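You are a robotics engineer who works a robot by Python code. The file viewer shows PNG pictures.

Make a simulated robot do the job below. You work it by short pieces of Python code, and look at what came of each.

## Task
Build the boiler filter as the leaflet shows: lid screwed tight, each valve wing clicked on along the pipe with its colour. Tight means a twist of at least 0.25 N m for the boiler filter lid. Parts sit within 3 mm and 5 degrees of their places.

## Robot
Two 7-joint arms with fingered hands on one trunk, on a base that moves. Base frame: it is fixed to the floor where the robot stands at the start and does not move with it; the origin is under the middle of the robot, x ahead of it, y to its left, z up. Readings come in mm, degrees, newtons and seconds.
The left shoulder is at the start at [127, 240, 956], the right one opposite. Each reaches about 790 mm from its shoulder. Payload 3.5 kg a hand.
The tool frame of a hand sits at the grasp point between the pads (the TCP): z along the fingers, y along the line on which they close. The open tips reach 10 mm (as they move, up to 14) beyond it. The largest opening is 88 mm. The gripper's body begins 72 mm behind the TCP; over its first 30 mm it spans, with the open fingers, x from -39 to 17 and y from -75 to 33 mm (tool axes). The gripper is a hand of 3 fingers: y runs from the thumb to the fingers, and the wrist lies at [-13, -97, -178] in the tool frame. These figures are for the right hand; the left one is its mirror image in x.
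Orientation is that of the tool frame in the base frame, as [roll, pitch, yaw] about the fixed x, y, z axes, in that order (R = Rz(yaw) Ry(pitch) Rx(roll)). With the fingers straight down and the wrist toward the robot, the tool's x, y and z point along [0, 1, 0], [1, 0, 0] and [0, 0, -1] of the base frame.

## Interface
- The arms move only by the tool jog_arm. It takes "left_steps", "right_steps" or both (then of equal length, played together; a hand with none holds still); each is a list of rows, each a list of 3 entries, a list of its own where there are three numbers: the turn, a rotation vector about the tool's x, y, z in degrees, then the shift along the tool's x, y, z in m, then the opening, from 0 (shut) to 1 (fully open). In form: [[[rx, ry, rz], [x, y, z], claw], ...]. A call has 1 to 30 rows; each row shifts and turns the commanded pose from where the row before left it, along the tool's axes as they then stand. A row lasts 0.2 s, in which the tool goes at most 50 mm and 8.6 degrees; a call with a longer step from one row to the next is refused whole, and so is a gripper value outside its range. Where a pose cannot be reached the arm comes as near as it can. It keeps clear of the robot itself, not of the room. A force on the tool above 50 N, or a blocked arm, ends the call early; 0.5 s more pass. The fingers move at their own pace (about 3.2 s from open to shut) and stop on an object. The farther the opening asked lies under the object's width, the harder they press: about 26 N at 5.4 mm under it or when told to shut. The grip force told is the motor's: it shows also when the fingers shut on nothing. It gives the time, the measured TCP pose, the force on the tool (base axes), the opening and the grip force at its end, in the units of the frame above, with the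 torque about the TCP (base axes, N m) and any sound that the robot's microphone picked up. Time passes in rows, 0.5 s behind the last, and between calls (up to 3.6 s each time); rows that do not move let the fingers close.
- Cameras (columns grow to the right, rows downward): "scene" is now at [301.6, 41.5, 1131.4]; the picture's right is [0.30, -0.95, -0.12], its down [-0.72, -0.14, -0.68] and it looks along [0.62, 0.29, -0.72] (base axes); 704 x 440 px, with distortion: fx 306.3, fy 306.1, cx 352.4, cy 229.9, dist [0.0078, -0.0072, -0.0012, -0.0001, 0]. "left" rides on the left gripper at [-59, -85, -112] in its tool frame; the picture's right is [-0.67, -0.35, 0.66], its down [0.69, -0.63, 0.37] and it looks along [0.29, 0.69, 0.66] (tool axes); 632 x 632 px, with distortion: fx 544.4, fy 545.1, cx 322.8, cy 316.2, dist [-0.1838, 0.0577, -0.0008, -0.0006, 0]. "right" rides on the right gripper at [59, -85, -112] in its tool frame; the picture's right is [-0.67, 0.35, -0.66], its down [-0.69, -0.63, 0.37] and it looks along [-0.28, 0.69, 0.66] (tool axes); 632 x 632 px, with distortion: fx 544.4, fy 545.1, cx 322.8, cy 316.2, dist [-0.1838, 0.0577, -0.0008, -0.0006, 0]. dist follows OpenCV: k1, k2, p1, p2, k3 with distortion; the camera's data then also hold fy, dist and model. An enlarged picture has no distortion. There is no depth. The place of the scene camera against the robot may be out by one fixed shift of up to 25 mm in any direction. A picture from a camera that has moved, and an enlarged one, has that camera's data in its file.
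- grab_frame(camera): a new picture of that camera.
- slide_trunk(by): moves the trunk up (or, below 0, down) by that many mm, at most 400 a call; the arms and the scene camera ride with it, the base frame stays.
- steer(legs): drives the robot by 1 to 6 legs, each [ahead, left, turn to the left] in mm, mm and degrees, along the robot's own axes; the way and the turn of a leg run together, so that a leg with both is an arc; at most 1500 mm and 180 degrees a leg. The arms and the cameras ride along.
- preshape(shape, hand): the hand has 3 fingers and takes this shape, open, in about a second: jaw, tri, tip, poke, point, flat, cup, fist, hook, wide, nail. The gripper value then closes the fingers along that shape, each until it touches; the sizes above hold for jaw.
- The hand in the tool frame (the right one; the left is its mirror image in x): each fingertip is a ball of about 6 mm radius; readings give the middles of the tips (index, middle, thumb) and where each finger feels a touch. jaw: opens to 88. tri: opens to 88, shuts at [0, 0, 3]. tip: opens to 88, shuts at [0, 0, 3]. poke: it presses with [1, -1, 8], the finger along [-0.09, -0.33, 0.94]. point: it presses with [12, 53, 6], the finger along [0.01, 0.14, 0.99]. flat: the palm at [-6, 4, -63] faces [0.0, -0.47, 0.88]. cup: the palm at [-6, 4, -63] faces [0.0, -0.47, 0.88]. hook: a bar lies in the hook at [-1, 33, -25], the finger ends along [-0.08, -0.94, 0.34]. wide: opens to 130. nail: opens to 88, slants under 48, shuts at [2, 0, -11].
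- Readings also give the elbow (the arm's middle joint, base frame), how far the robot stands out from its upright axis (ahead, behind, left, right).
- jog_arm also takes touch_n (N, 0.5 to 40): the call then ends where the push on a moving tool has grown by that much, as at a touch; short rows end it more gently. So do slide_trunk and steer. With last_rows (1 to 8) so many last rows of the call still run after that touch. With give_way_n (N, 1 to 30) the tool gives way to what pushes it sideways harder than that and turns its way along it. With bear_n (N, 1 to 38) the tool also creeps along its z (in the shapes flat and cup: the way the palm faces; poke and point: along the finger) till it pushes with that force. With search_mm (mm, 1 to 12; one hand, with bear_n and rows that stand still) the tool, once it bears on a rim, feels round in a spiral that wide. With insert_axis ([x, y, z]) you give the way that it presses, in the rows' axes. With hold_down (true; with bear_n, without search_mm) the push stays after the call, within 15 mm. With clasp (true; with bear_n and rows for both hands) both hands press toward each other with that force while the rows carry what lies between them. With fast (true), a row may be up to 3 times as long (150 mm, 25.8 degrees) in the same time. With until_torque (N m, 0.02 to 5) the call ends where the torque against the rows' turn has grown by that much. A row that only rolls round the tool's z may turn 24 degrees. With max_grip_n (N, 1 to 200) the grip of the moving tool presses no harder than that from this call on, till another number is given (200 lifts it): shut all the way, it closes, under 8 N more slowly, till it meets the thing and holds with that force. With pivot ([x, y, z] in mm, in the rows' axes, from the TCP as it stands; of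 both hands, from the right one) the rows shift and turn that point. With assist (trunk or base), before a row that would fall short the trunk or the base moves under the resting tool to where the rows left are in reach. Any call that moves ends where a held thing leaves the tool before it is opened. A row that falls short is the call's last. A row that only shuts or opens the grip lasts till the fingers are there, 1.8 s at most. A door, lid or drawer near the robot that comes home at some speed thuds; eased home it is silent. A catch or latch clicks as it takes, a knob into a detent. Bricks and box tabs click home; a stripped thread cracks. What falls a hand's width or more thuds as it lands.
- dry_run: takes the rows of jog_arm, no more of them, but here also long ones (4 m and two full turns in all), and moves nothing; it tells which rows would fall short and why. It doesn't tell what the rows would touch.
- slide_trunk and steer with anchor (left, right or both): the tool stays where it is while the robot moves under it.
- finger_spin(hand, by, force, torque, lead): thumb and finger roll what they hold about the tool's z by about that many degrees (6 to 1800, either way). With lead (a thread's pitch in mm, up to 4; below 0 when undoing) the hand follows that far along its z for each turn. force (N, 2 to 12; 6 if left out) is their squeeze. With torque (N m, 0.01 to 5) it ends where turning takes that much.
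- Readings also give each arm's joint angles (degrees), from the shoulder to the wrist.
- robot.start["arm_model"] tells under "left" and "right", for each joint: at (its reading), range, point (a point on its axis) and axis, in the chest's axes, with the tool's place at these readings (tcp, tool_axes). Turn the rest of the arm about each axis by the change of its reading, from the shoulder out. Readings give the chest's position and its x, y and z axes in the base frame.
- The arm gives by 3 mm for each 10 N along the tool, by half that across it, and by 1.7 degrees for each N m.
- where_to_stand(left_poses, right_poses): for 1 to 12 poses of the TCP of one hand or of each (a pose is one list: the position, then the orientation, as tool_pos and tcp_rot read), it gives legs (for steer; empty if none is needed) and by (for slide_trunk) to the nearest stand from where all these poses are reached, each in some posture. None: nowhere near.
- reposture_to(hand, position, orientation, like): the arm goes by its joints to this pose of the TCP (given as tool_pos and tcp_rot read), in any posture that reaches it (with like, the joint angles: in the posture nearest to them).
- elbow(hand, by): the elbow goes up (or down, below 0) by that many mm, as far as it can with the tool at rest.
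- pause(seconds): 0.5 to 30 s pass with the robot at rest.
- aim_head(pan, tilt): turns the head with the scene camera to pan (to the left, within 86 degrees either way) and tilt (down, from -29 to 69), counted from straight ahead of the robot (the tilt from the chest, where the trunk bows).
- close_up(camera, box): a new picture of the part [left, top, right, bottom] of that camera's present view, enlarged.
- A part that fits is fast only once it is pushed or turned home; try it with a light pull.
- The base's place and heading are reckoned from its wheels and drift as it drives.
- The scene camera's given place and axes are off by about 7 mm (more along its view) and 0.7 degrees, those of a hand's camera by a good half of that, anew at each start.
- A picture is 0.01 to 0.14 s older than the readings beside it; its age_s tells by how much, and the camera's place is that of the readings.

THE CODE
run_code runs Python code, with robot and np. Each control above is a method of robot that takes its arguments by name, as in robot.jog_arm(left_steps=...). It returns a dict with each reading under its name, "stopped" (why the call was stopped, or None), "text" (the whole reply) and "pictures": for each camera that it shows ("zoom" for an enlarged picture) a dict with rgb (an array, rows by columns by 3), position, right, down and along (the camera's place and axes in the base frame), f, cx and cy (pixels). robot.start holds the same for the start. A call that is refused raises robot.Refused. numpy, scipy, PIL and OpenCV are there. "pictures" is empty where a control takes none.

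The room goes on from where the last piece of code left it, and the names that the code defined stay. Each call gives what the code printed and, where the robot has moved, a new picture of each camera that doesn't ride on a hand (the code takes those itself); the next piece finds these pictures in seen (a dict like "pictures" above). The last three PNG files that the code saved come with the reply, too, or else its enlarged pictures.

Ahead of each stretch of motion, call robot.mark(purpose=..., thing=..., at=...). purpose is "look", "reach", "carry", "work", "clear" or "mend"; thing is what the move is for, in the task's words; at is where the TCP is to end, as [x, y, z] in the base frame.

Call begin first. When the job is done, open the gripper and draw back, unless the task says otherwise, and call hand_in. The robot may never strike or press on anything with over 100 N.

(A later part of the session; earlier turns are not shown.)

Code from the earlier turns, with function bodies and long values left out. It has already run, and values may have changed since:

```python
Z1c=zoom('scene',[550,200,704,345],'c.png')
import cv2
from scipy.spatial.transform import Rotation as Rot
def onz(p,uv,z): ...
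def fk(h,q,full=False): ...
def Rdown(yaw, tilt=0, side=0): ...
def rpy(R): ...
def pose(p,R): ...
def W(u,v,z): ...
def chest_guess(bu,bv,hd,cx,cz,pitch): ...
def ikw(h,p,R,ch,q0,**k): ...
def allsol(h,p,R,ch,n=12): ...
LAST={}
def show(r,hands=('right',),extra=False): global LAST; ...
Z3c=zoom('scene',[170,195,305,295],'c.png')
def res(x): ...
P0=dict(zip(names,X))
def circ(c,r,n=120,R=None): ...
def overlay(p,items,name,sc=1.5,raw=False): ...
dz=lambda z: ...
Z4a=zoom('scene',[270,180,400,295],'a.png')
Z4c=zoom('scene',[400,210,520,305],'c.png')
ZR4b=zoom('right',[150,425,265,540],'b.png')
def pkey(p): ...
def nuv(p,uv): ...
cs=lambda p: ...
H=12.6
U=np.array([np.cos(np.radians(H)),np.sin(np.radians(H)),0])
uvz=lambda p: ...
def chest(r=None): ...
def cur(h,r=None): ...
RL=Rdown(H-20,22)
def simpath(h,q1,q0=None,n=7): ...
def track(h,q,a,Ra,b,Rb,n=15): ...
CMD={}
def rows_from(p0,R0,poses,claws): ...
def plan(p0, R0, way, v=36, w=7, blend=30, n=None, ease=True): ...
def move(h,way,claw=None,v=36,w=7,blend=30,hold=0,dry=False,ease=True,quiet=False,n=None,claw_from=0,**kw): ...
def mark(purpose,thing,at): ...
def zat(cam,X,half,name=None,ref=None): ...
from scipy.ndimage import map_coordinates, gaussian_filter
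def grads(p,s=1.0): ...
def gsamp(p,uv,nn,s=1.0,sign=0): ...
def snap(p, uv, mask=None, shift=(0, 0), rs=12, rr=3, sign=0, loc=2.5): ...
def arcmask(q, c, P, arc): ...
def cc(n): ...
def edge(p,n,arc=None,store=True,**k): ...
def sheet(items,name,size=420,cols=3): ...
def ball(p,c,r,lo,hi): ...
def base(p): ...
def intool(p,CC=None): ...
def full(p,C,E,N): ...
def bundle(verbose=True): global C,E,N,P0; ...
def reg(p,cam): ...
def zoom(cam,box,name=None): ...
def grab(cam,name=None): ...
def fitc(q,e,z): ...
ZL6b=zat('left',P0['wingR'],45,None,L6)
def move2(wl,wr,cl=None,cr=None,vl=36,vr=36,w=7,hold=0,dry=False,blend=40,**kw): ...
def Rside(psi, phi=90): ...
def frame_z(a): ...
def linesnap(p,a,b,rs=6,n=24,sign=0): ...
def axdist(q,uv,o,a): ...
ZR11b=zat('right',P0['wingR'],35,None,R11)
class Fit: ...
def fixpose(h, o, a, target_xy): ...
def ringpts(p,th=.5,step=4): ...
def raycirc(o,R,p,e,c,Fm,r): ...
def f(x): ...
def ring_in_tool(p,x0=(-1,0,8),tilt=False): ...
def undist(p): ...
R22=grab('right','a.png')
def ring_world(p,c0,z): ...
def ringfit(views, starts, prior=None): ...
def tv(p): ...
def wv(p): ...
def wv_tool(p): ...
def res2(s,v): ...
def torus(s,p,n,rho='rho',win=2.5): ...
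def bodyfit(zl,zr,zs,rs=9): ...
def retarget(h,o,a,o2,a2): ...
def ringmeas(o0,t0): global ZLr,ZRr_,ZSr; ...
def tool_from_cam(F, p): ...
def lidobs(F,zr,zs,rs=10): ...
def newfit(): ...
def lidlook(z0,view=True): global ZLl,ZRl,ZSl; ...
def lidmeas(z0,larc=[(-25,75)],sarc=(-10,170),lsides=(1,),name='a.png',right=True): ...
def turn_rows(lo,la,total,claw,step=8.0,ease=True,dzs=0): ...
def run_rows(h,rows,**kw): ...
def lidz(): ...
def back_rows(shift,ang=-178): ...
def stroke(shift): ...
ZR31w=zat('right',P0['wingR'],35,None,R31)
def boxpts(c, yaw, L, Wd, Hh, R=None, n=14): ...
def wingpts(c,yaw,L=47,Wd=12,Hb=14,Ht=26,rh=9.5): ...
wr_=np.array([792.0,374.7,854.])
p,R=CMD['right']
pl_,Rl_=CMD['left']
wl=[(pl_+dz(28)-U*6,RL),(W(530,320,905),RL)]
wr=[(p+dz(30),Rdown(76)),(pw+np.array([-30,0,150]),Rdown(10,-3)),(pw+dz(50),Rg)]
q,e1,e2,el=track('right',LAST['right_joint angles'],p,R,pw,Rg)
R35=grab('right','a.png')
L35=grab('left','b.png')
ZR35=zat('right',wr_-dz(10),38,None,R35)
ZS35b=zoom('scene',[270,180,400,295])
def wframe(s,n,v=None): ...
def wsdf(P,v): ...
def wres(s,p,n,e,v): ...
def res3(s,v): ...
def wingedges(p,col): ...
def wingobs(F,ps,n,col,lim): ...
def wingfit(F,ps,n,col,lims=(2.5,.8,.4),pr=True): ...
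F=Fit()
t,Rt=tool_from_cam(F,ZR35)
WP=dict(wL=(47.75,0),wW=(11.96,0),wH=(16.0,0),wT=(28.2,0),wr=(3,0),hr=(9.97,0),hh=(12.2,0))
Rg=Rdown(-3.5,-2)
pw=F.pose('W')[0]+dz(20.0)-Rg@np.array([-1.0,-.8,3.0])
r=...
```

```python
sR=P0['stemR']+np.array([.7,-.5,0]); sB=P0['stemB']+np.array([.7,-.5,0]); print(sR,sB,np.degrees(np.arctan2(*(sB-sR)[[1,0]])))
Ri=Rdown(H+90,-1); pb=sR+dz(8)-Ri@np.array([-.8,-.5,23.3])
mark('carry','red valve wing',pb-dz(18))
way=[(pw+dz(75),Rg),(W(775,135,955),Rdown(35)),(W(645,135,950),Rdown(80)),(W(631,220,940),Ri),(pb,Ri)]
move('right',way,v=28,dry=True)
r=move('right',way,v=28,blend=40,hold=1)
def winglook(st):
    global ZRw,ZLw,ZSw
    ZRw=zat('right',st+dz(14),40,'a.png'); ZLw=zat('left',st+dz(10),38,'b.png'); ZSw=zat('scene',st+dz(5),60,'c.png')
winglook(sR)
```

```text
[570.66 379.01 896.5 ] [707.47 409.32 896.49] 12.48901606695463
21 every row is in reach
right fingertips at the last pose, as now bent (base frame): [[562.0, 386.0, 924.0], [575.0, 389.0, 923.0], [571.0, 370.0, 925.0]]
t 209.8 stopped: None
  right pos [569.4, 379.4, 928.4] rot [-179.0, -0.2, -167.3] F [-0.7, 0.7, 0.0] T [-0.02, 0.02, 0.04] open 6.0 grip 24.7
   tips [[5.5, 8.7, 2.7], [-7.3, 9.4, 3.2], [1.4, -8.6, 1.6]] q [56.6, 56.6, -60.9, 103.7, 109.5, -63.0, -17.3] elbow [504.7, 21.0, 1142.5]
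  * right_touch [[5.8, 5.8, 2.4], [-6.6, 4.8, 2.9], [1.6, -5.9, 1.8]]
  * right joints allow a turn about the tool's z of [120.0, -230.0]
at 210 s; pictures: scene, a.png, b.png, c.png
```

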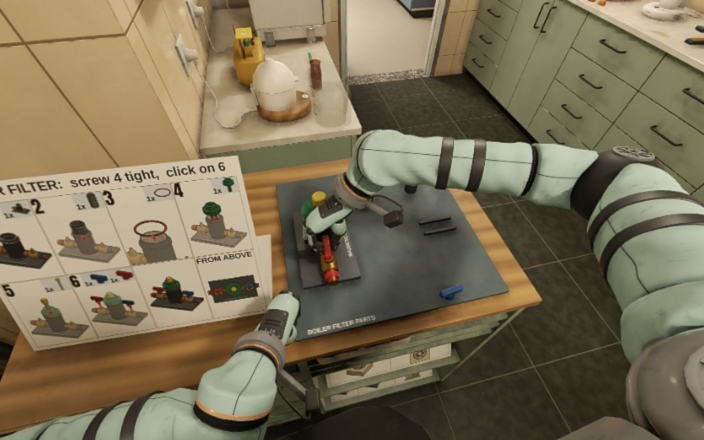

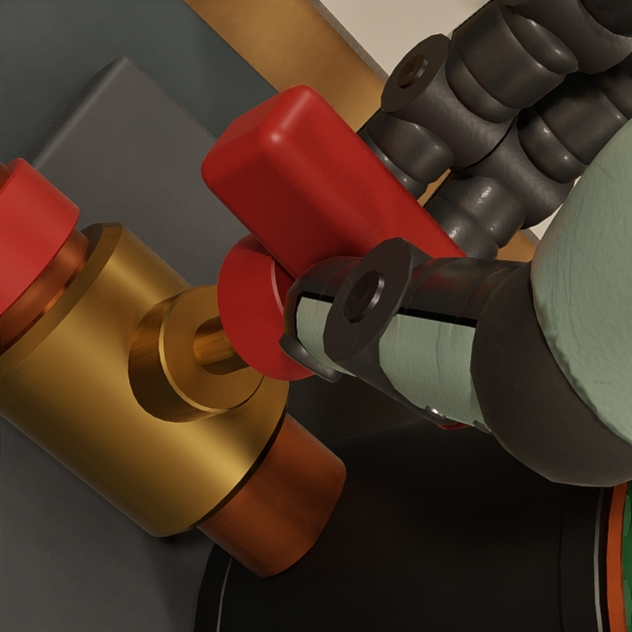

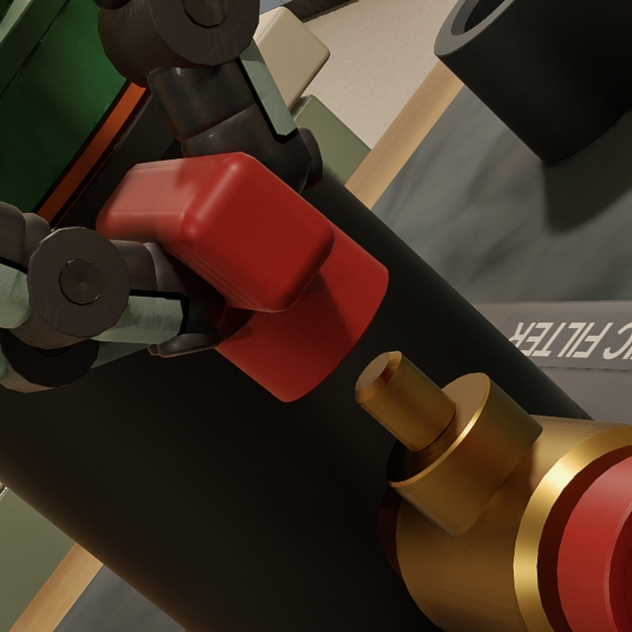

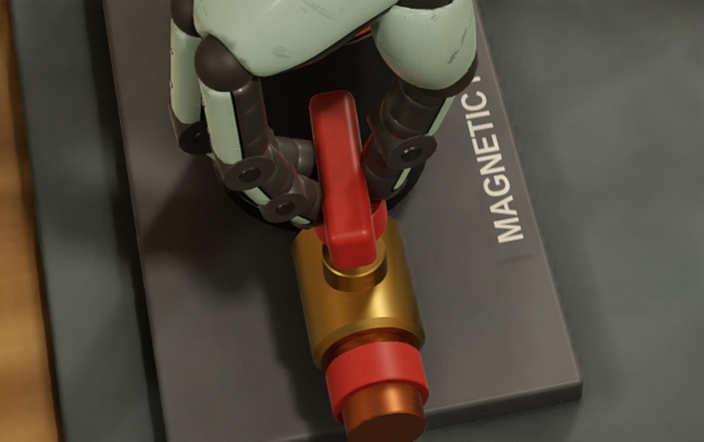

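```python
F=Fit(); F.par(**WP); F.obj('V',sR,(0,0,0),st=0); F.par(vs=(4,.3),vb=(9,.5),vbt=(8.7,.5),vz=(-10,1),vt=(3,.3))
F.obj('W',sR+dz(8.5),(3,3,3),st=4); F.par(**{'W.yaw':(12.6,3)})
p=ZLw
F.seg(p,'V','vs',(362,408),(412,448));F.seg(p,'V','vs',(405,357),(450,399));F.seg(p,'V','vb',(397,490),(450,530));F.seg(p,'V','vb',(493,380),(538,422))
F.cp(p,'V',0,'vt',[(358,383),(370,365),(388,352)]);F.cp(p,'V','vz','vbt',[(400,484),(440,460),(475,420),(489,385)])
p=ZRw
F.cp(p,'V','vz','vbt',[(162,330),(165,375),(190,403),(230,408)]);F.cp(p,'V','vz','vs',[(200,323),(193,345),(203,368),(222,374)]);F.seg(p,'V','vs',(226,372),(244,365))
F.cp(ZSw,'V','vz','vbt',[(327,268),(355,279),(384,262)])
F.solve(False)
F.ob=[o for o in F.ob if not(o[0]=='c' and o[4]=='vbt')]
F.circle(ZLw,'V','vz','vbt',(-70,70),rs=2,rr=1,sign=-1);F.circle(ZRw,'V','vz','vbt',(-70,70),rs=2,rr=1,sign=-1);F.circle(ZSw,'V','vz','vbt',(-70,70),rs=2,rr=1,sign=-1)
wingfit(F,[ZRw,ZLw,ZSw],'W','r'); F.view('a.png')
o,Wm=wframe(F,'W'); t,Rt=tool_from_cam(F,ZRw); print('offset',o-sR,'in tool',Rt.T@(o-t),np.degrees(Rt.T@Wm[:,2]),np.degrees(Rt.T@Wm[:,0]))
F2=Fit(); F2.par(**WP); F2.obj('W',o,(3,3,3),st=4); F2.par(**{'W.yaw':(12.6,3)}); wingfit(F2,[ZRw],'W','r')
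o2,W2=wframe(F2,'W'); t2,Rt2=tool_from_cam(F2,ZRw); print('right only: in tool',Rt2.T@(o2-t2),np.degrees(Rt2.T@W2[:,2]),np.degrees(Rt2.T@W2[:,0]))
```

```text
vs=4.00(0.05), vb=8.79(0.07), vbt=9.25(0.10), vz=-10.66(0.19), vt=3.19(0.29), W.x=567.24(0.14), W.y=379.05(0.10), W.z=904.69(0.20), W.tx=4.10(0.24), W.ty=0.70(0.42), W.yaw=11.20(0.29), l_0=5.00(0.82), l_1=0.45(0.04), l_2=-1.58(0.31), r_0=0.15(0.16), r_1=2.12(0.34), r_2=-1.78(0.58), s_0=0.01(0.71), s_1=-0.28(0.11), s_2=-1.83(1.09)
rms [('rw', 'wing', 0.37), ('lw', 'wing', 0.43), ('sw', 'wing', 0.34)]
offset [-3.42  0.04  8.2 ] in tool [ 1.98 -1.23 20.84] [ -3.92  -1.29 -57.15] [-57.14  -1.43   3.95]
W.x=567.95(0.99), W.y=377.39(1.08), W.z=905.20(1.11), W.tx=-0.29(0.72), W.ty=2.54(1.15), W.yaw=8.19(0.70), r_0=-0.08(0.96), r_1=0.17(0.98), r_2=-0.06(0.95)
rms [('rw', 'wing', 0.3)]
right only: in tool [ 1.01 -1.12 22.05] [ -0.05   1.47 -57.28] [-57.12  -4.53  -0.07]
at 210 s; pictures: a.png
```

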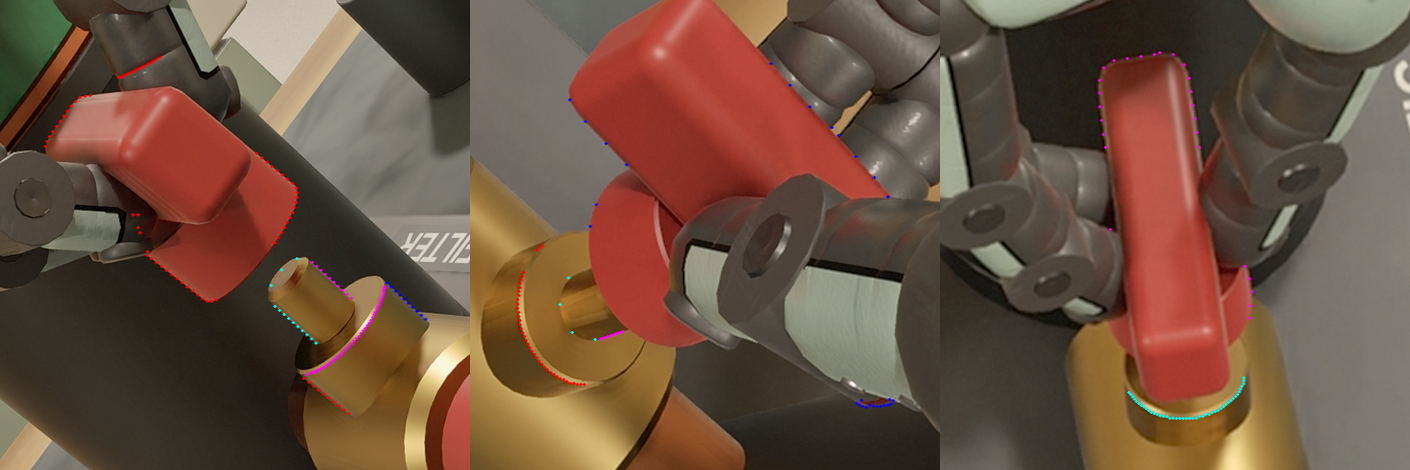

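```python
def wingedges(p,col):
    key='_gw2'+col
    if key in p: return p[key]
    im=gaussian_filter(p['rgb'].astype(np.float32),(1,1,0)); R_,G_,B_=im[...,0],im[...,1],im[...,2]
    m=((R_-G_)/(R_+G_+20)>.25)&((G_-B_)<.2*(R_-B_)) if col=='r' else (B_-R_)/(B_+R_+20)>.1
    m=cv2.morphologyEx(m.astype(np.uint8),cv2.MORPH_OPEN,np.ones((3,3),np.uint8)); m=cv2.morphologyEx(m,cv2.MORPH_CLOSE,np.ones((5,5),np.uint8)); out=[]; Hh,Ww=m.shape
    for c in cv2.findContours(m,cv2.RETR_EXTERNAL,cv2.CHAIN_APPROX_NONE)[0]:
        if len(c)<100: continue
        c=gaussian_filter(c[:,0].astype(float),(3,0),mode='wrap'); t=np.roll(c,-2,0)-np.roll(c,2,0); nn=np.c_[t[:,1],-t[:,0]]; nn/=np.linalg.norm(nn,axis=1)[:,None]+1e-9
        c,nn=c[::6],nn[::6]; ok=(c.min(1)>5)&(c[:,0]<Ww-6)&(c[:,1]<Hh-6); c,nn=c[ok],nn[ok]
        o=np.arange(-3.5,3.51,.1); M=gsamp(p,c[:,None]+o[None,:,None]*nn[:,None],nn[:,None]); i=M.argmax(1); ok=(i>0)&(i<len(o)-1)
        out.append((c+o[i][:,None]*nn)[ok])
    p[key]=np.vstack(out); return p[key]
obs=[o for o in F.ob if o[0]!='w']
F=Fit(); F.par(**WP); F.obj('V',sR,(0,0,0),st=0); F.par(vs=(4,.1),vb=(9,.3),vz2=(-10.5,.7),vz=(-10,.7),vt=(3,.3))
F.obj('W',sR+dz(8.5),(3,3,3),st=4); F.par(**{'W.yaw':(12.6,3)})
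for o in obs:
    if o[4]=='vbt': o[3],o[4]='vz2','vb'
    F.cam(o[1]); F.ob.append(o)
F.solve()
wingfit(F,[ZRw,ZLw,ZSw],'W','r',(3,1.2,.6,.3)); F.view('a.png')
o,Wm=wframe(F,'W'); t,Rt=tool_from_cam(F,ZRw); print('offset',o-sR,'in tool',Rt.T@(o-t),np.degrees(Rt.T@Wm[:,2]),np.degrees(Rt.T@Wm[:,0]))
F2=Fit(); F2.par(**WP); F2.obj('W',o,(3,3,3),st=4); F2.par(**{'W.yaw':(12.6,3)}); wingfit(F2,[ZRw],'W','r',(2,1,.5,.3))
o2,W2=wframe(F2,'W'); t2,Rt2=tool_from_cam(F2,ZRw); print('right only: in tool',Rt2.T@(o2-t2),np.degrees(Rt2.T@W2[:,2]),np.degrees(Rt2.T@W2[:,0]))
```

```text
vs=4.06(0.05), vb=8.97(0.06), vz2=-11.14(0.17), vz=-10.11(0.28), vt=3.16(0.25), W.x=570.66(3.00), W.y=379.01(3.00), W.z=905.00(3.00), W.tx=0.00(4.00), W.ty=0.00(4.00), W.yaw=12.60(3.00), l_0=0.10(0.92), l_1=0.58(0.05), l_2=-0.04(0.33), r_0=-0.28(0.24), r_1=1.14(0.52), r_2=0.19(0.92), s_0=-0.76(0.63), s_1=-0.43(0.12), s_2=-0.43(1.01)
rms []
vs=4.06(0.05), vb=8.97(0.06), vz2=-11.11(0.17), vz=-10.10(0.26), vt=3.19(0.27), W.x=568.03(0.12), W.y=378.85(0.08), W.z=904.58(0.18), W.tx=-0.64(0.29), W.ty=3.09(0.27), W.yaw=8.07(0.18), l_0=0.37(0.72), l_1=0.56(0.04), l_2=-0.11(0.27), r_0=-0.21(0.13), r_1=1.28(0.27), r_2=-0.05(0.44), s_0=0.11(0.62), s_1=-0.25(0.10), s_2=-1.86(0.98)
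rms [('ls', 'vb', 0.16), ('lw', 'wing', 0.24), ('sw', 'wing', 0.27)]
offset [-2.63 -0.16  8.08] in tool [ 0.72 -0.82 22.68] [  0.17   2.09 -57.26] [-57.11  -4.63  -0.34]
W.x=568.02(0.99), W.y=377.40(1.15), W.z=905.21(1.49), W.tx=-0.23(0.61), W.ty=2.34(1.50), W.yaw=8.21(0.68), r_0=0.00(0.95), r_1=0.15(0.98), r_2=-0.07(0.96)
rms []
right only: in tool [ 1.   -1.09 22.03] [ -0.06   1.27 -57.28] [-57.12  -4.5   -0.04]
at 210 s; pictures: a.png
```

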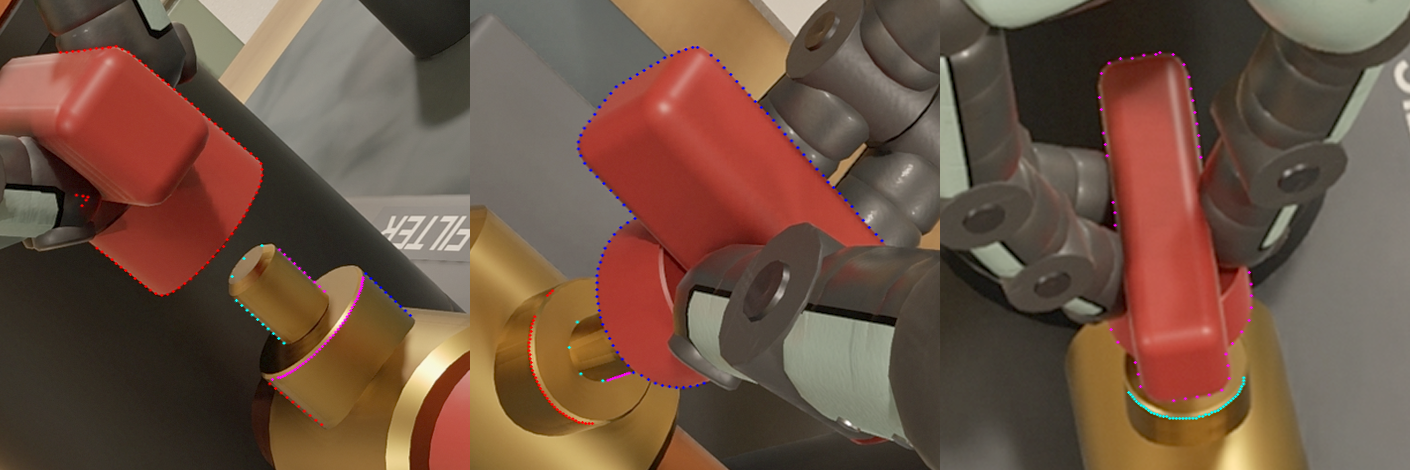

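```python
def hdg(p,a,b,z):
    e=linesnap(p,a,b,4); A,B=onz(cs(p),e[0],z),onz(cs(p),e[-1],z); return np.degrees(np.arctan2(B[1]-A[1],B[0]-A[0]))
for p in (Z4a,ZS35b): print(hdg(p,(226,400),(191,150),838),hdg(p,(446,360),(388,160),838),hdg(p,(440,383),(240,422),828)-90)
VP=dict(vs=(4.03,.04),vb=(8.97,.05),vz2=(-11.1,.15),vz=(-10.1,.2),vt=(3.1,.2))
def wtarget(o,Wm,o2,yaw):
    p,R=CMD['right']; Q=Rot.from_euler('z',yaw,degrees=True).as_matrix()@Wm.T; pm=cur('right')[0]
    return p+(np.array(o2)+Q@(pm-o)-pm),Q@R
p1,R1=wtarget(o,Wm,sR+dz(2.0),12.4); print(p1-CMD['right'][0])
r=move('right',[(p1,R1)],v=4,w=2.5)
def wingmeas(st,o0,col,cams='rls'):
    winglook(st)
    F=Fit(); F.par(**WP); F.par(**VP); F.obj('V',st,(0,0,0),st=0); F.obj('W',o0,(2,2,3),st=3); F.par(**{'W.yaw':(12.4,3)})
    ps=[{'r':ZRw,'l':ZLw,'s':ZSw}[c] for c in cams]
    for p in ps: F.circle(p,'V','vz2','vb',(-70,70),rs=12 if p['cam']!='s' else 5,rr=1,sign=-1)
    F.solve(False)
    if 'l' in cams: F.line(ZLw,'V',-12,-18,'vb',rs=5)
    F.line(ZRw,'V',-12,-16,'vb',rs=4)
    wingfit(F,ps,'W',col,(3,1.2,.6,.3)); F.view('c.png')
    o,Wm=wframe(F,'W'); t,Rt=tool_from_cam(F,ZRw); print('offset',o-st,'in tool',Rt.T@(o-t),np.degrees(Rt.T@Wm[:,2]),np.degrees(Rt.T@Wm[:,0]))
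    return F,o,Wm
F,o,Wm=wingmeas(sR,sR+dz(2),'r')
```

```text
12.351409953337471 12.27700734775666 11.026006267859813
12.074946973932148 12.028288089605466 11.755337415368487
[ 2.95 -1.   -6.1 ]
t 210.8 stopped: None
  right pos [573.3, 378.0, 921.1] rot [178.0, 0.0, -162.8] F [-0.2, -0.4, 0.4] T [-0.01, 0.0, 0.02] open 6.0 grip 24.1
   tips [[5.5, 8.7, 2.7], [-7.3, 9.4, 3.2], [1.4, -8.6, 1.6]] q [54.2, 55.6, -58.7, 100.3, 115.1, -63.9, -27.6] elbow [497.1, 23.4, 1134.3]
  * right_touch [[6.6, 5.9, 2.9], [-7.6, 4.9, 3.5], [2.2, -6.2, 2.1]]
  * right joints allow a turn about the tool's z of [120.0, -220.0]
vs=4.03(0.04), vb=9.00(0.04), vz2=-11.08(0.15), vz=-10.10(0.20), vt=3.10(0.20), W.x=572.09(0.10), W.y=378.24(0.09), W.z=898.19(0.18), W.tx=0.22(0.23), W.ty=-0.17(0.26), W.yaw=12.67(0.18), r_0=0.31(0.10), r_1=0.87(0.30), r_2=-0.09(0.42), l_0=-0.46(0.63), l_1=0.56(0.05), l_2=0.20(0.28), s_0=0.01(0.60), s_1=-0.34(0.10), s_2=-1.87(0.96)
rms [('rs', 'vb', 0.2), ('lw', 'wing', 0.2), ('sw', 'wing', 0.24)]
offset [ 1.43 -0.78  1.69] in tool [ 0.88 -0.89 22.5 ] [ -0.2    1.77 -57.27] [-57.12  -4.52   0.06]
at 211 s; pictures: scene, a.png, b.png, c.png
```

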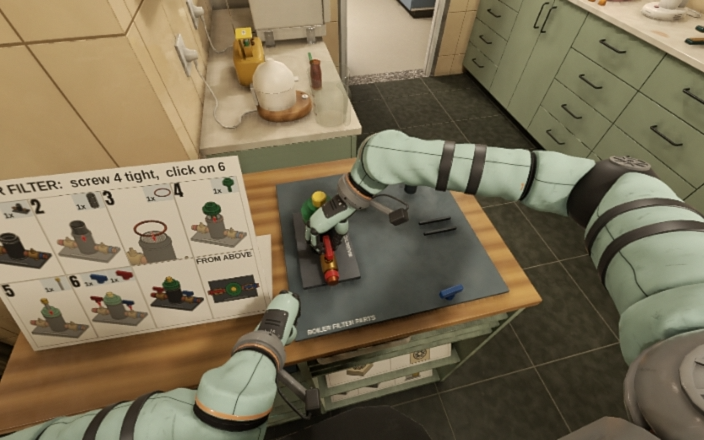

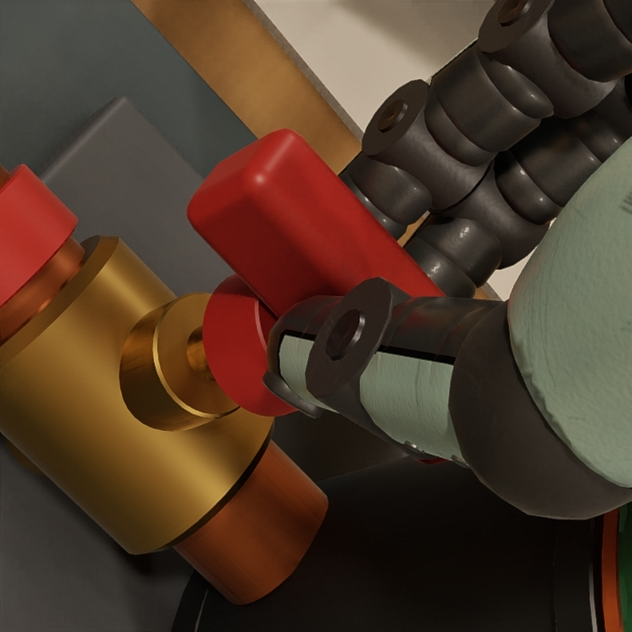

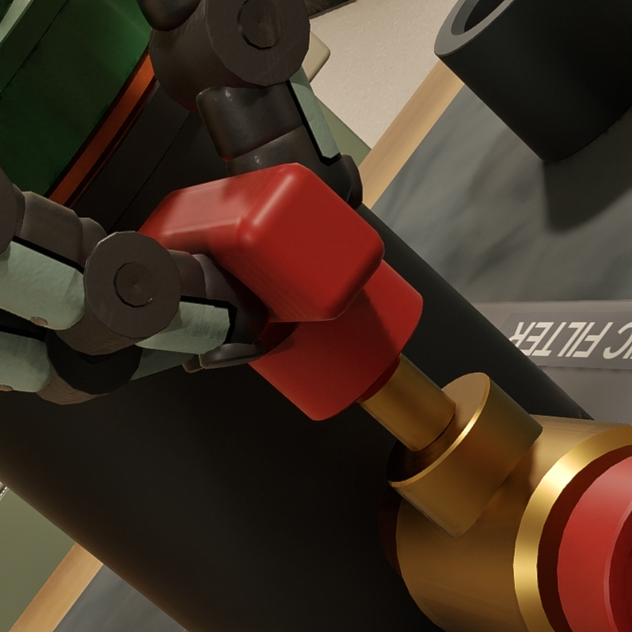

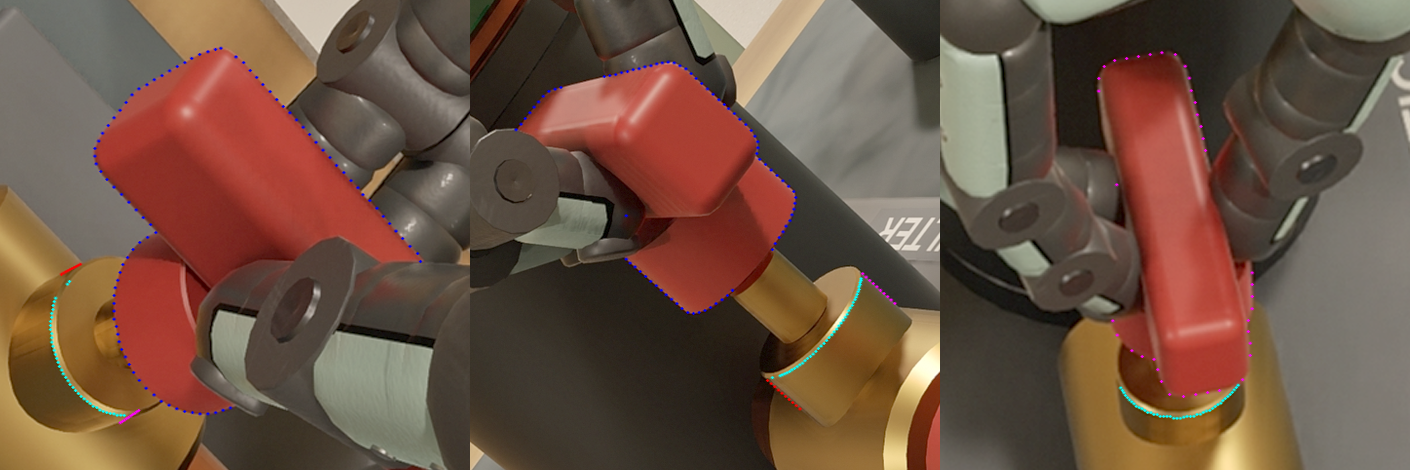

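```python
p1,R1=wtarget(o,Wm,sR+dz(.6),12.2); print(p1-CMD['right'][0])
r=move('right',[(p1,R1)],v=4,w=2.5)
F,o,Wm=wingmeas(sR,sR+dz(.6),'r')
```

```text
[-1.52  0.84 -1.09]
t 211.7 stopped: None
  right pos [571.9, 377.4, 920.7] rot [178.1, 0.3, -163.4] F [-0.4, 0.2, 0.6] T [0.01, 0.0, 0.04] open 6.0 grip 23.6
   tips [[5.5, 8.7, 2.7], [-7.3, 9.4, 3.2], [1.4, -8.6, 1.6]] q [53.9, 55.8, -58.9, 101.2, 113.6, -63.0, -26.5] elbow [498.9, 21.3, 1128.7]
  * right_touch [[5.6, 6.0, 3.0], [-6.8, 5.0, 3.3], [2.4, -6.3, 1.4]]
  * right joints allow a turn about the tool's z of [120.0, -220.0]
vs=4.03(0.04), vb=9.02(0.04), vz2=-11.07(0.09), vz=-10.10(0.20), vt=3.10(0.20), W.x=570.16(0.11), W.y=378.94(0.09), W.z=896.96(0.00), W.tx=-0.04(0.23), W.ty=-0.03(0.26), W.yaw=12.17(0.22), r_0=-0.88(0.11), r_1=1.75(0.31), r_2=-0.75(0.39), l_0=-0.52(0.63), l_1=0.57(0.05), l_2=0.22(0.20), s_0=1.04(0.74), s_1=-0.07(0.12), s_2=-3.35(1.14)
rms [('sc', 'vb', 0.31), ('rs', 'vb', 0.16), ('lw', 'wing', 0.19), ('sw', 'wing', 0.22)]
offset [-0.5  -0.08  0.46] in tool [ 0.87 -0.85 22.53] [ -0.29   1.84 -57.27] [-57.13  -4.4    0.15]
at 212 s; pictures: scene, a.png, b.png, c.png
```

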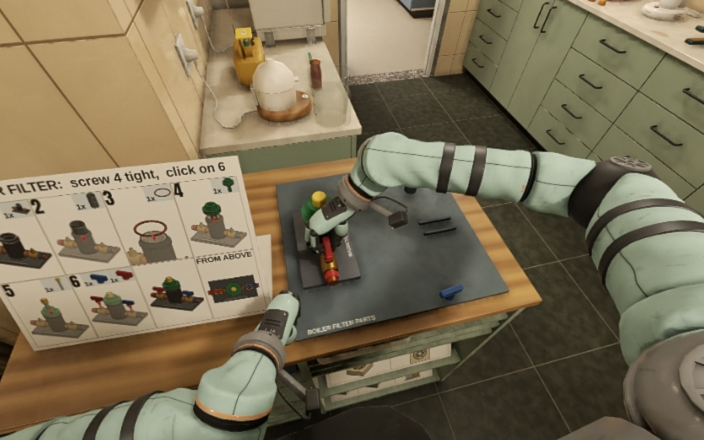

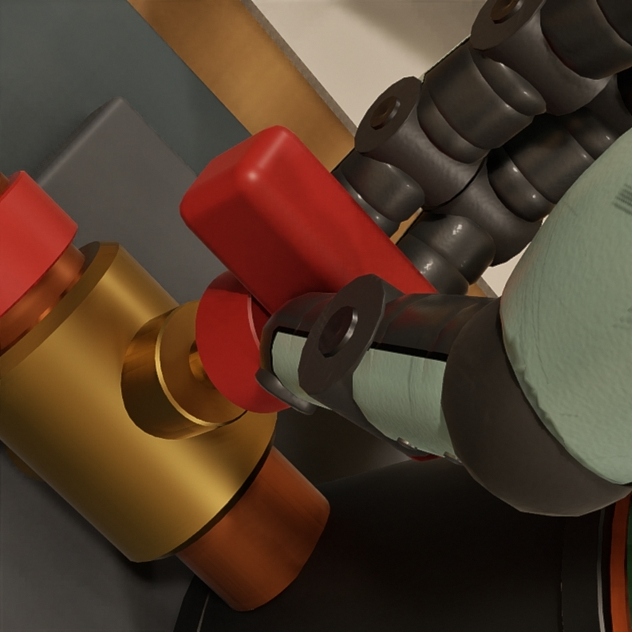

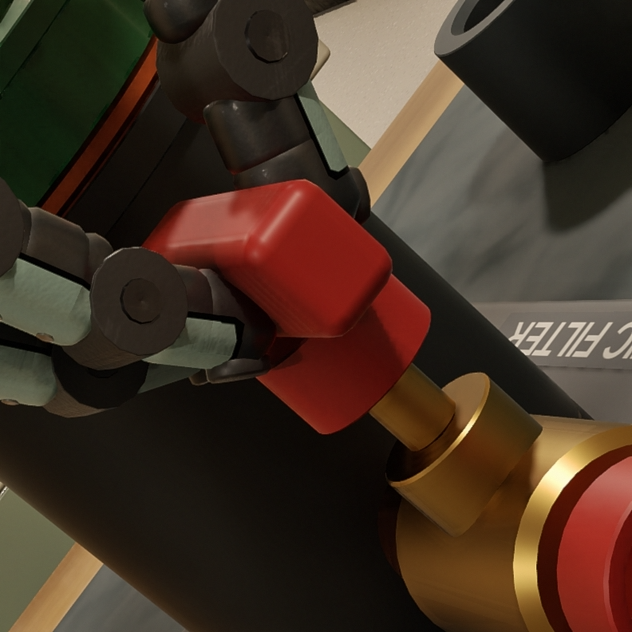

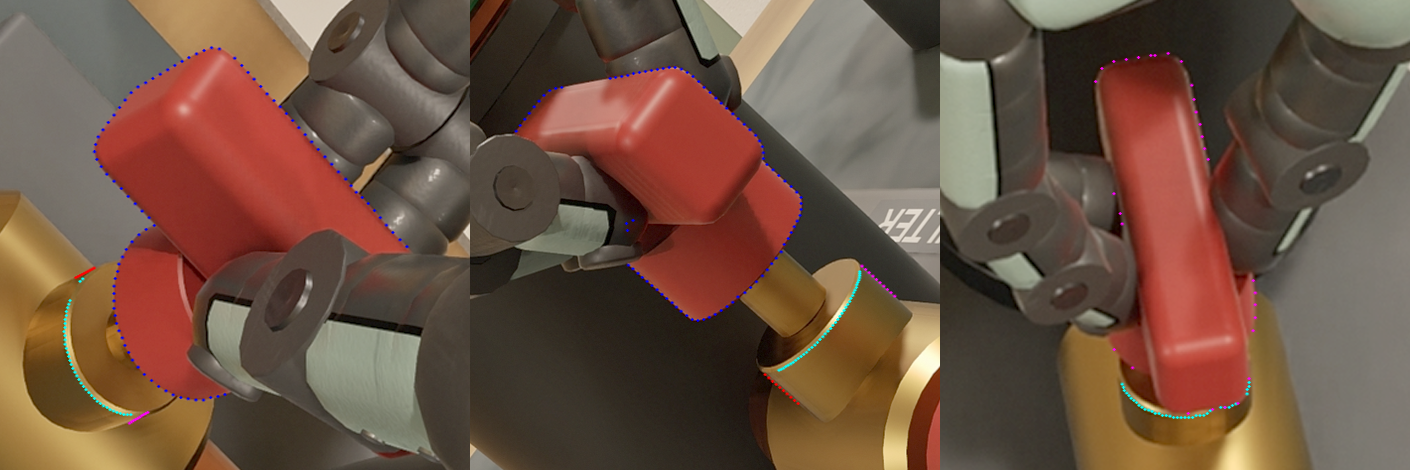

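```python
p,R=CMD['right']; mark('work','red valve wing (click it on)',p-dz(10.6))
r=move('right',[(p+np.array([.4,.08,-1]),R),(p+np.array([.4,.08,-16]),R)],v=1.6,blend=.5,touch_n=14)
print([l for l in r['text'].split('\n') if not l.startswith(('left','right'))])
F,o,Wm=wingmeas(sR,sR-dz(9),'r','rl')
```

```text
t 214.4 stopped: None
  right pos [571.6, 378.0, 908.5] rot [178.0, 0.3, -163.3] F [-1.5, -0.6, 7.5] T [0.0, 0.03, 0.01] open 6.3 grip 23.3
   tips [[5.5, 8.7, 2.7], [-7.0, 7.7, 3.4], [1.8, -9.8, 2.2]] q [52.9, 54.6, -59.1, 99.5, 112.9, -62.4, -28.1] elbow [496.4, 22.4, 1124.1]
  * right_touch [[6.0, 6.3, 3.3], [-7.2, 5.2, 3.4], [2.5, -6.2, 2.3]]
  * right joints allow a turn about the tool's z of [130.0, -220.0]
  * heard snap
['t: 214.4', 'trunk travel left (down, up): [-296.0, 158.0]', 'robot x, y, heading: [117.1, 348.7, 19.2]', 'stands out: [504.0, 256.0, 384.0, 507.0]', 'chest position: [108.0, 347.8, 1220.2]', 'chest axes: [[0.942, 0.3284, -0.0694], [-0.3291, 0.9443, 0.0009], [0.0658, 0.022, 0.9976]]', 'head pan, tilt: [-20.1, 49.0]', 'heard: snap']
vs=4.03(0.04), vb=9.15(0.05), vz2=-11.08(0.15), vz=-10.10(0.20), vt=3.10(0.20), W.x=570.58(0.13), W.y=379.20(0.12), W.z=885.56(0.18), W.tx=0.11(0.26), W.ty=0.12(0.49), W.yaw=11.85(0.32), r_0=-0.12(0.14), r_1=2.25(0.41), r_2=-1.27(0.55), l_0=-0.57(0.71), l_1=0.52(0.06), l_2=-0.09(0.31)
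rms [('rc', 'vb', 0.19), ('lc', 'vb', 0.16), ('ls', 'vb', 0.15), ('rs', 'vb', 0.19), ('rw', 'wing', 0.23), ('lw', 'wing', 0.24)]
offset [ -0.08   0.19 -10.93] in tool [ 1.44 -1.77 21.01] [ -0.5    2.03 -57.26] [-57.1   -4.74   0.33]
at 214 s; pictures: scene, a.png, b.png, c.png
```

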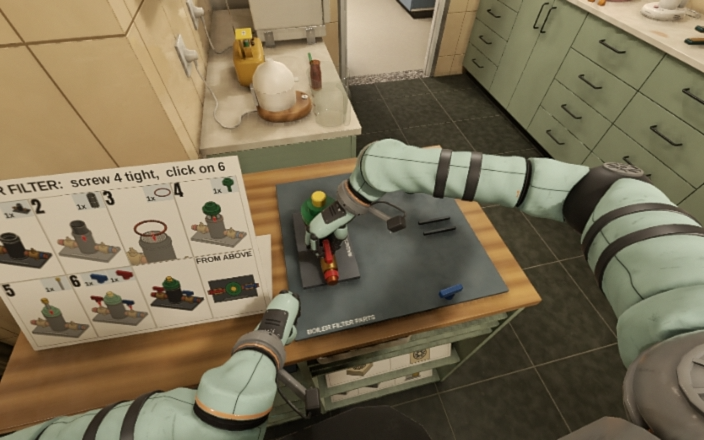

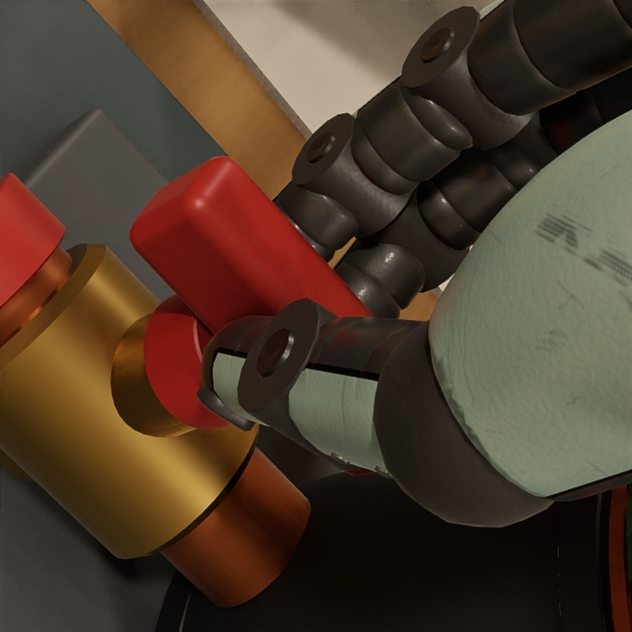

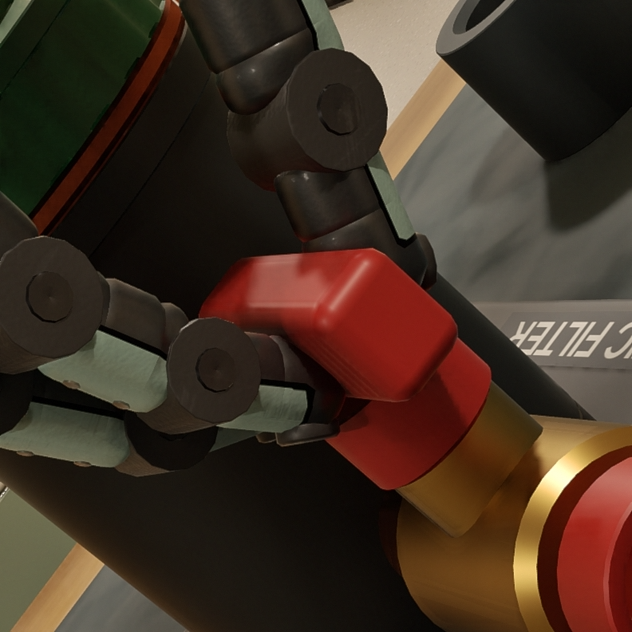

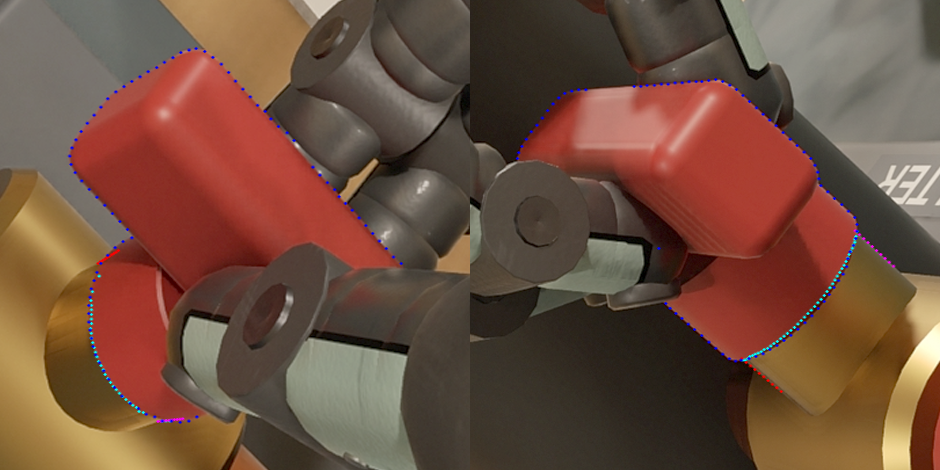

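```python
p,R=CMD['right']; mark('work','red valve wing (light pull)',p+dz(6.5))
r=move('right',[(p+dz(6.5),R)],v=3,hold=3)
F,o,Wm=wingmeas(sR,sR-dz(10),'r','rl')
```

```text
t 216.3 stopped: None
  right pos [574.2, 378.0, 908.6] rot [178.0, 0.4, -163.6] F [1.4, 0.7, -6.1] T [0.02, -0.03, -0.01] open 5.9 grip 24.6
   tips [[9.1, 9.2, 2.5], [-7.0, 7.7, 3.4], [3.2, -10.0, 1.7]] q [53.1, 54.9, -59.0, 100.2, 112.6, -62.4, -27.5] elbow [497.0, 24.7, 1124.5]
  * left_mean force [0.07, -0.38, -0.05]
  * right_mean force [0.38, 0.43, -5.52]
  * right_touch [[8.0, 5.5, 2.4], [-7.1, 5.6, 2.7], [3.1, -6.1, 2.0]]
  * right joints allow a turn about the tool's z of [130.0, -220.0]
vs=4.03(0.04), vb=9.18(0.05), vz2=-11.08(0.15), vz=-10.10(0.20), vt=3.10(0.20), W.x=570.78(0.13), W.y=379.26(0.13), W.z=885.52(0.18), W.tx=0.05(0.27), W.ty=-0.08(0.51), W.yaw=11.95(0.33), r_0=-0.13(0.14), r_1=2.55(0.42), r_2=-1.24(0.57), l_0=-0.55(0.72), l_1=0.73(0.06), l_2=-0.20(0.31)
rms [('ls', 'vb', 0.2), ('rs', 'vb', 0.19), ('rs', 'vb', 0.23), ('rw', 'wing', 0.22), ('lw', 'wing', 0.27)]
offset [  0.11   0.24 -10.97] in tool [ 2.77 -1.88 22.2 ] [ -0.41   1.86 -57.26] [-57.12  -4.48   0.26]
at 216 s; pictures: scene, a.png, b.png, c.png
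```

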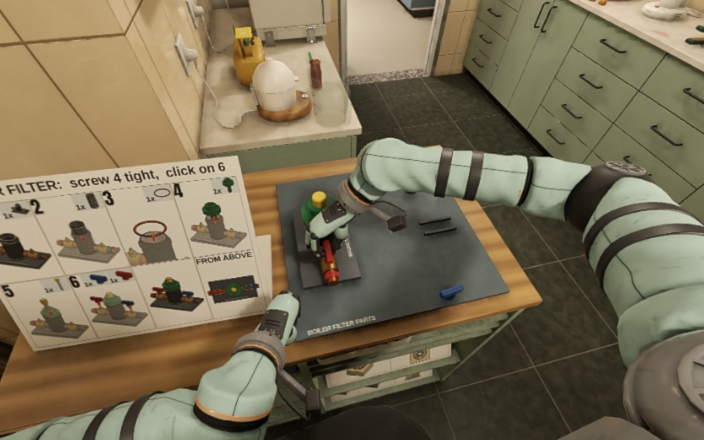

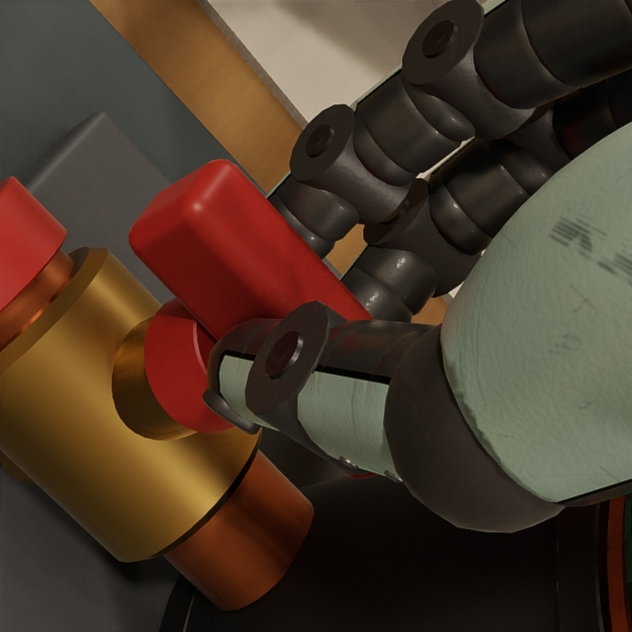

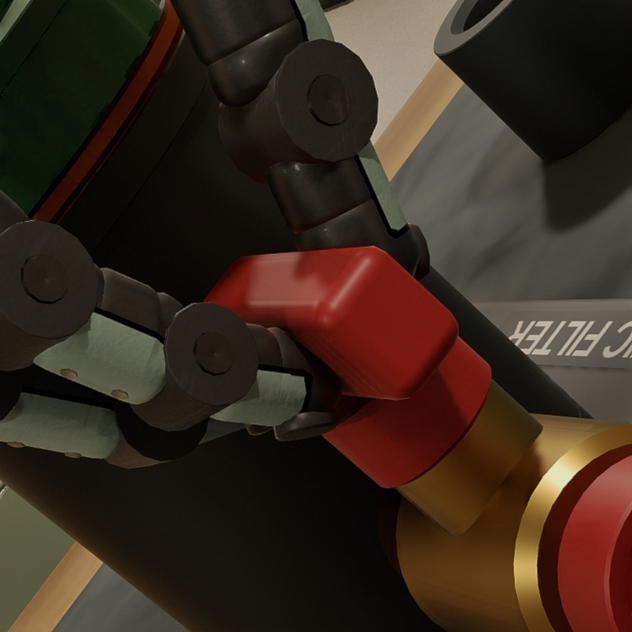

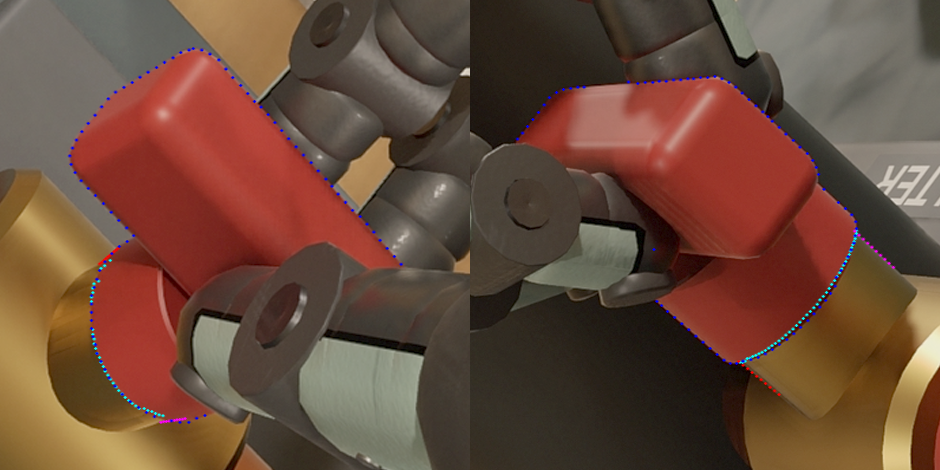

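```python
F=Fit(); F.par(**WP); F.obj('W',np.r_[513,138,828.2],(2,2,.5),st=0); F.par(**{'W.yaw':(113,3)})
R22u=undist(R22); wingfit(F,[Z1c,Z3c,Z4c,R22u],'W','b')
ob=F.pose('W')[0]; yb=F.v['W.yaw']
Rg=Rdown(yb-90+2,0); pw=ob+dz(20)-Rg@np.array([-.5,-.8,3.0])
mark('clear','red valve wing',CMD['right'][0]+dz(30))
p,R=CMD['right']
r=move('right',[(p,R)],claw=27/88,quiet=True)
way=[(p+dz(34)-6*U,R),(W(585,120,945),Rdown(60)),(pw+dz(45),Rg)]
move('right',way+[(pw,Rg)],v=28,dry=True)
mark('reach','blue valve wing',pw)
r=move('right',way,v=28,blend=25,hold=1)
R40=grab('right','a.png'); ZR40=zat('right',ob+dz(15),38,None,R40); ZS40=zat('scene',ob+dz(15),60); ZS40b=zoom('scene',[270,180,400,295],'b.png')
F=Fit(); F.par(**WP); F.obj('W',ob,(.5,.5,.3),st=0); F.par(**{'W.yaw':(yb,1)}); wingfit(F,[ZR40,R22u],'W','b'); F.view('c.png',380)
t,Rt=tool_from_cam(F,ZR40); print(t,cur('right')[0],CMD['right'][0])
```

```text
W.x=513.55(0.66), W.y=138.09(0.51), W.z=828.20(0.42), W.yaw=109.98(0.16), s_0=0.95(0.77), s_1=-0.14(0.52), s_2=0.05(0.70), s_0=0.19(0.71), s_1=-0.24(0.55), s_2=0.13(0.79), s_0=-0.32(0.69), s_1=0.08(0.57), s_2=0.28(0.85), r_0=-0.99(0.72), r_1=0.28(0.51), r_2=-0.50(0.72)
rms [('sw', 'wing', 0.24), ('sw', 'wing', 0.23), ('sw', 'wing', 0.26), ('rw', 'wing', 0.32)]
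t 219.1 stopped: None
  * left_mean force [0.05, 0.15, -0.14]
  * right_mean force [0.21, 0.77, -0.27]
  * right joints allow a turn about the tool's z of [130.0, -220.0]
17 every row is in reach
right fingertips at the last pose, as now bent (base frame): [[531.0, 150.0, 848.0], [536.0, 136.0, 848.0], [496.0, 131.0, 849.0]]
t 222.7 stopped: None
  right pos [515.1, 137.1, 895.9] rot [179.8, -0.2, 112.3] F [1.0, 0.7, -0.6] T [0.0, 0.02, 0.01] open 27.8 grip 0.1
   tips [[5.3, 19.0, 3.1], [-8.9, 19.2, 2.7], [0.2, -19.4, 1.9]] q [3.9, 95.6, -41.0, 140.4, 30.0, -53.3, 96.1] elbow [350.4, -140.7, 1229.8]
  * right joints allow a turn about the tool's z of [60.0, -30.0]
W.x=513.77(0.48), W.y=137.91(0.45), W.z=828.30(0.31), W.yaw=110.14(0.24), r_0=-0.26(0.53), r_1=0.68(0.46), r_2=-0.78(0.58), r_0=-0.68(0.58), r_1=0.12(0.46), r_2=-0.52(0.70)
rms [('rw', 'wing', 0.31)]
[514.34 138.2  895.14] [515.1 137.1 895.9] [514.1  138.85 896.2 ]
at 223 s; pictures: scene, a.png, b.png, c.png
```

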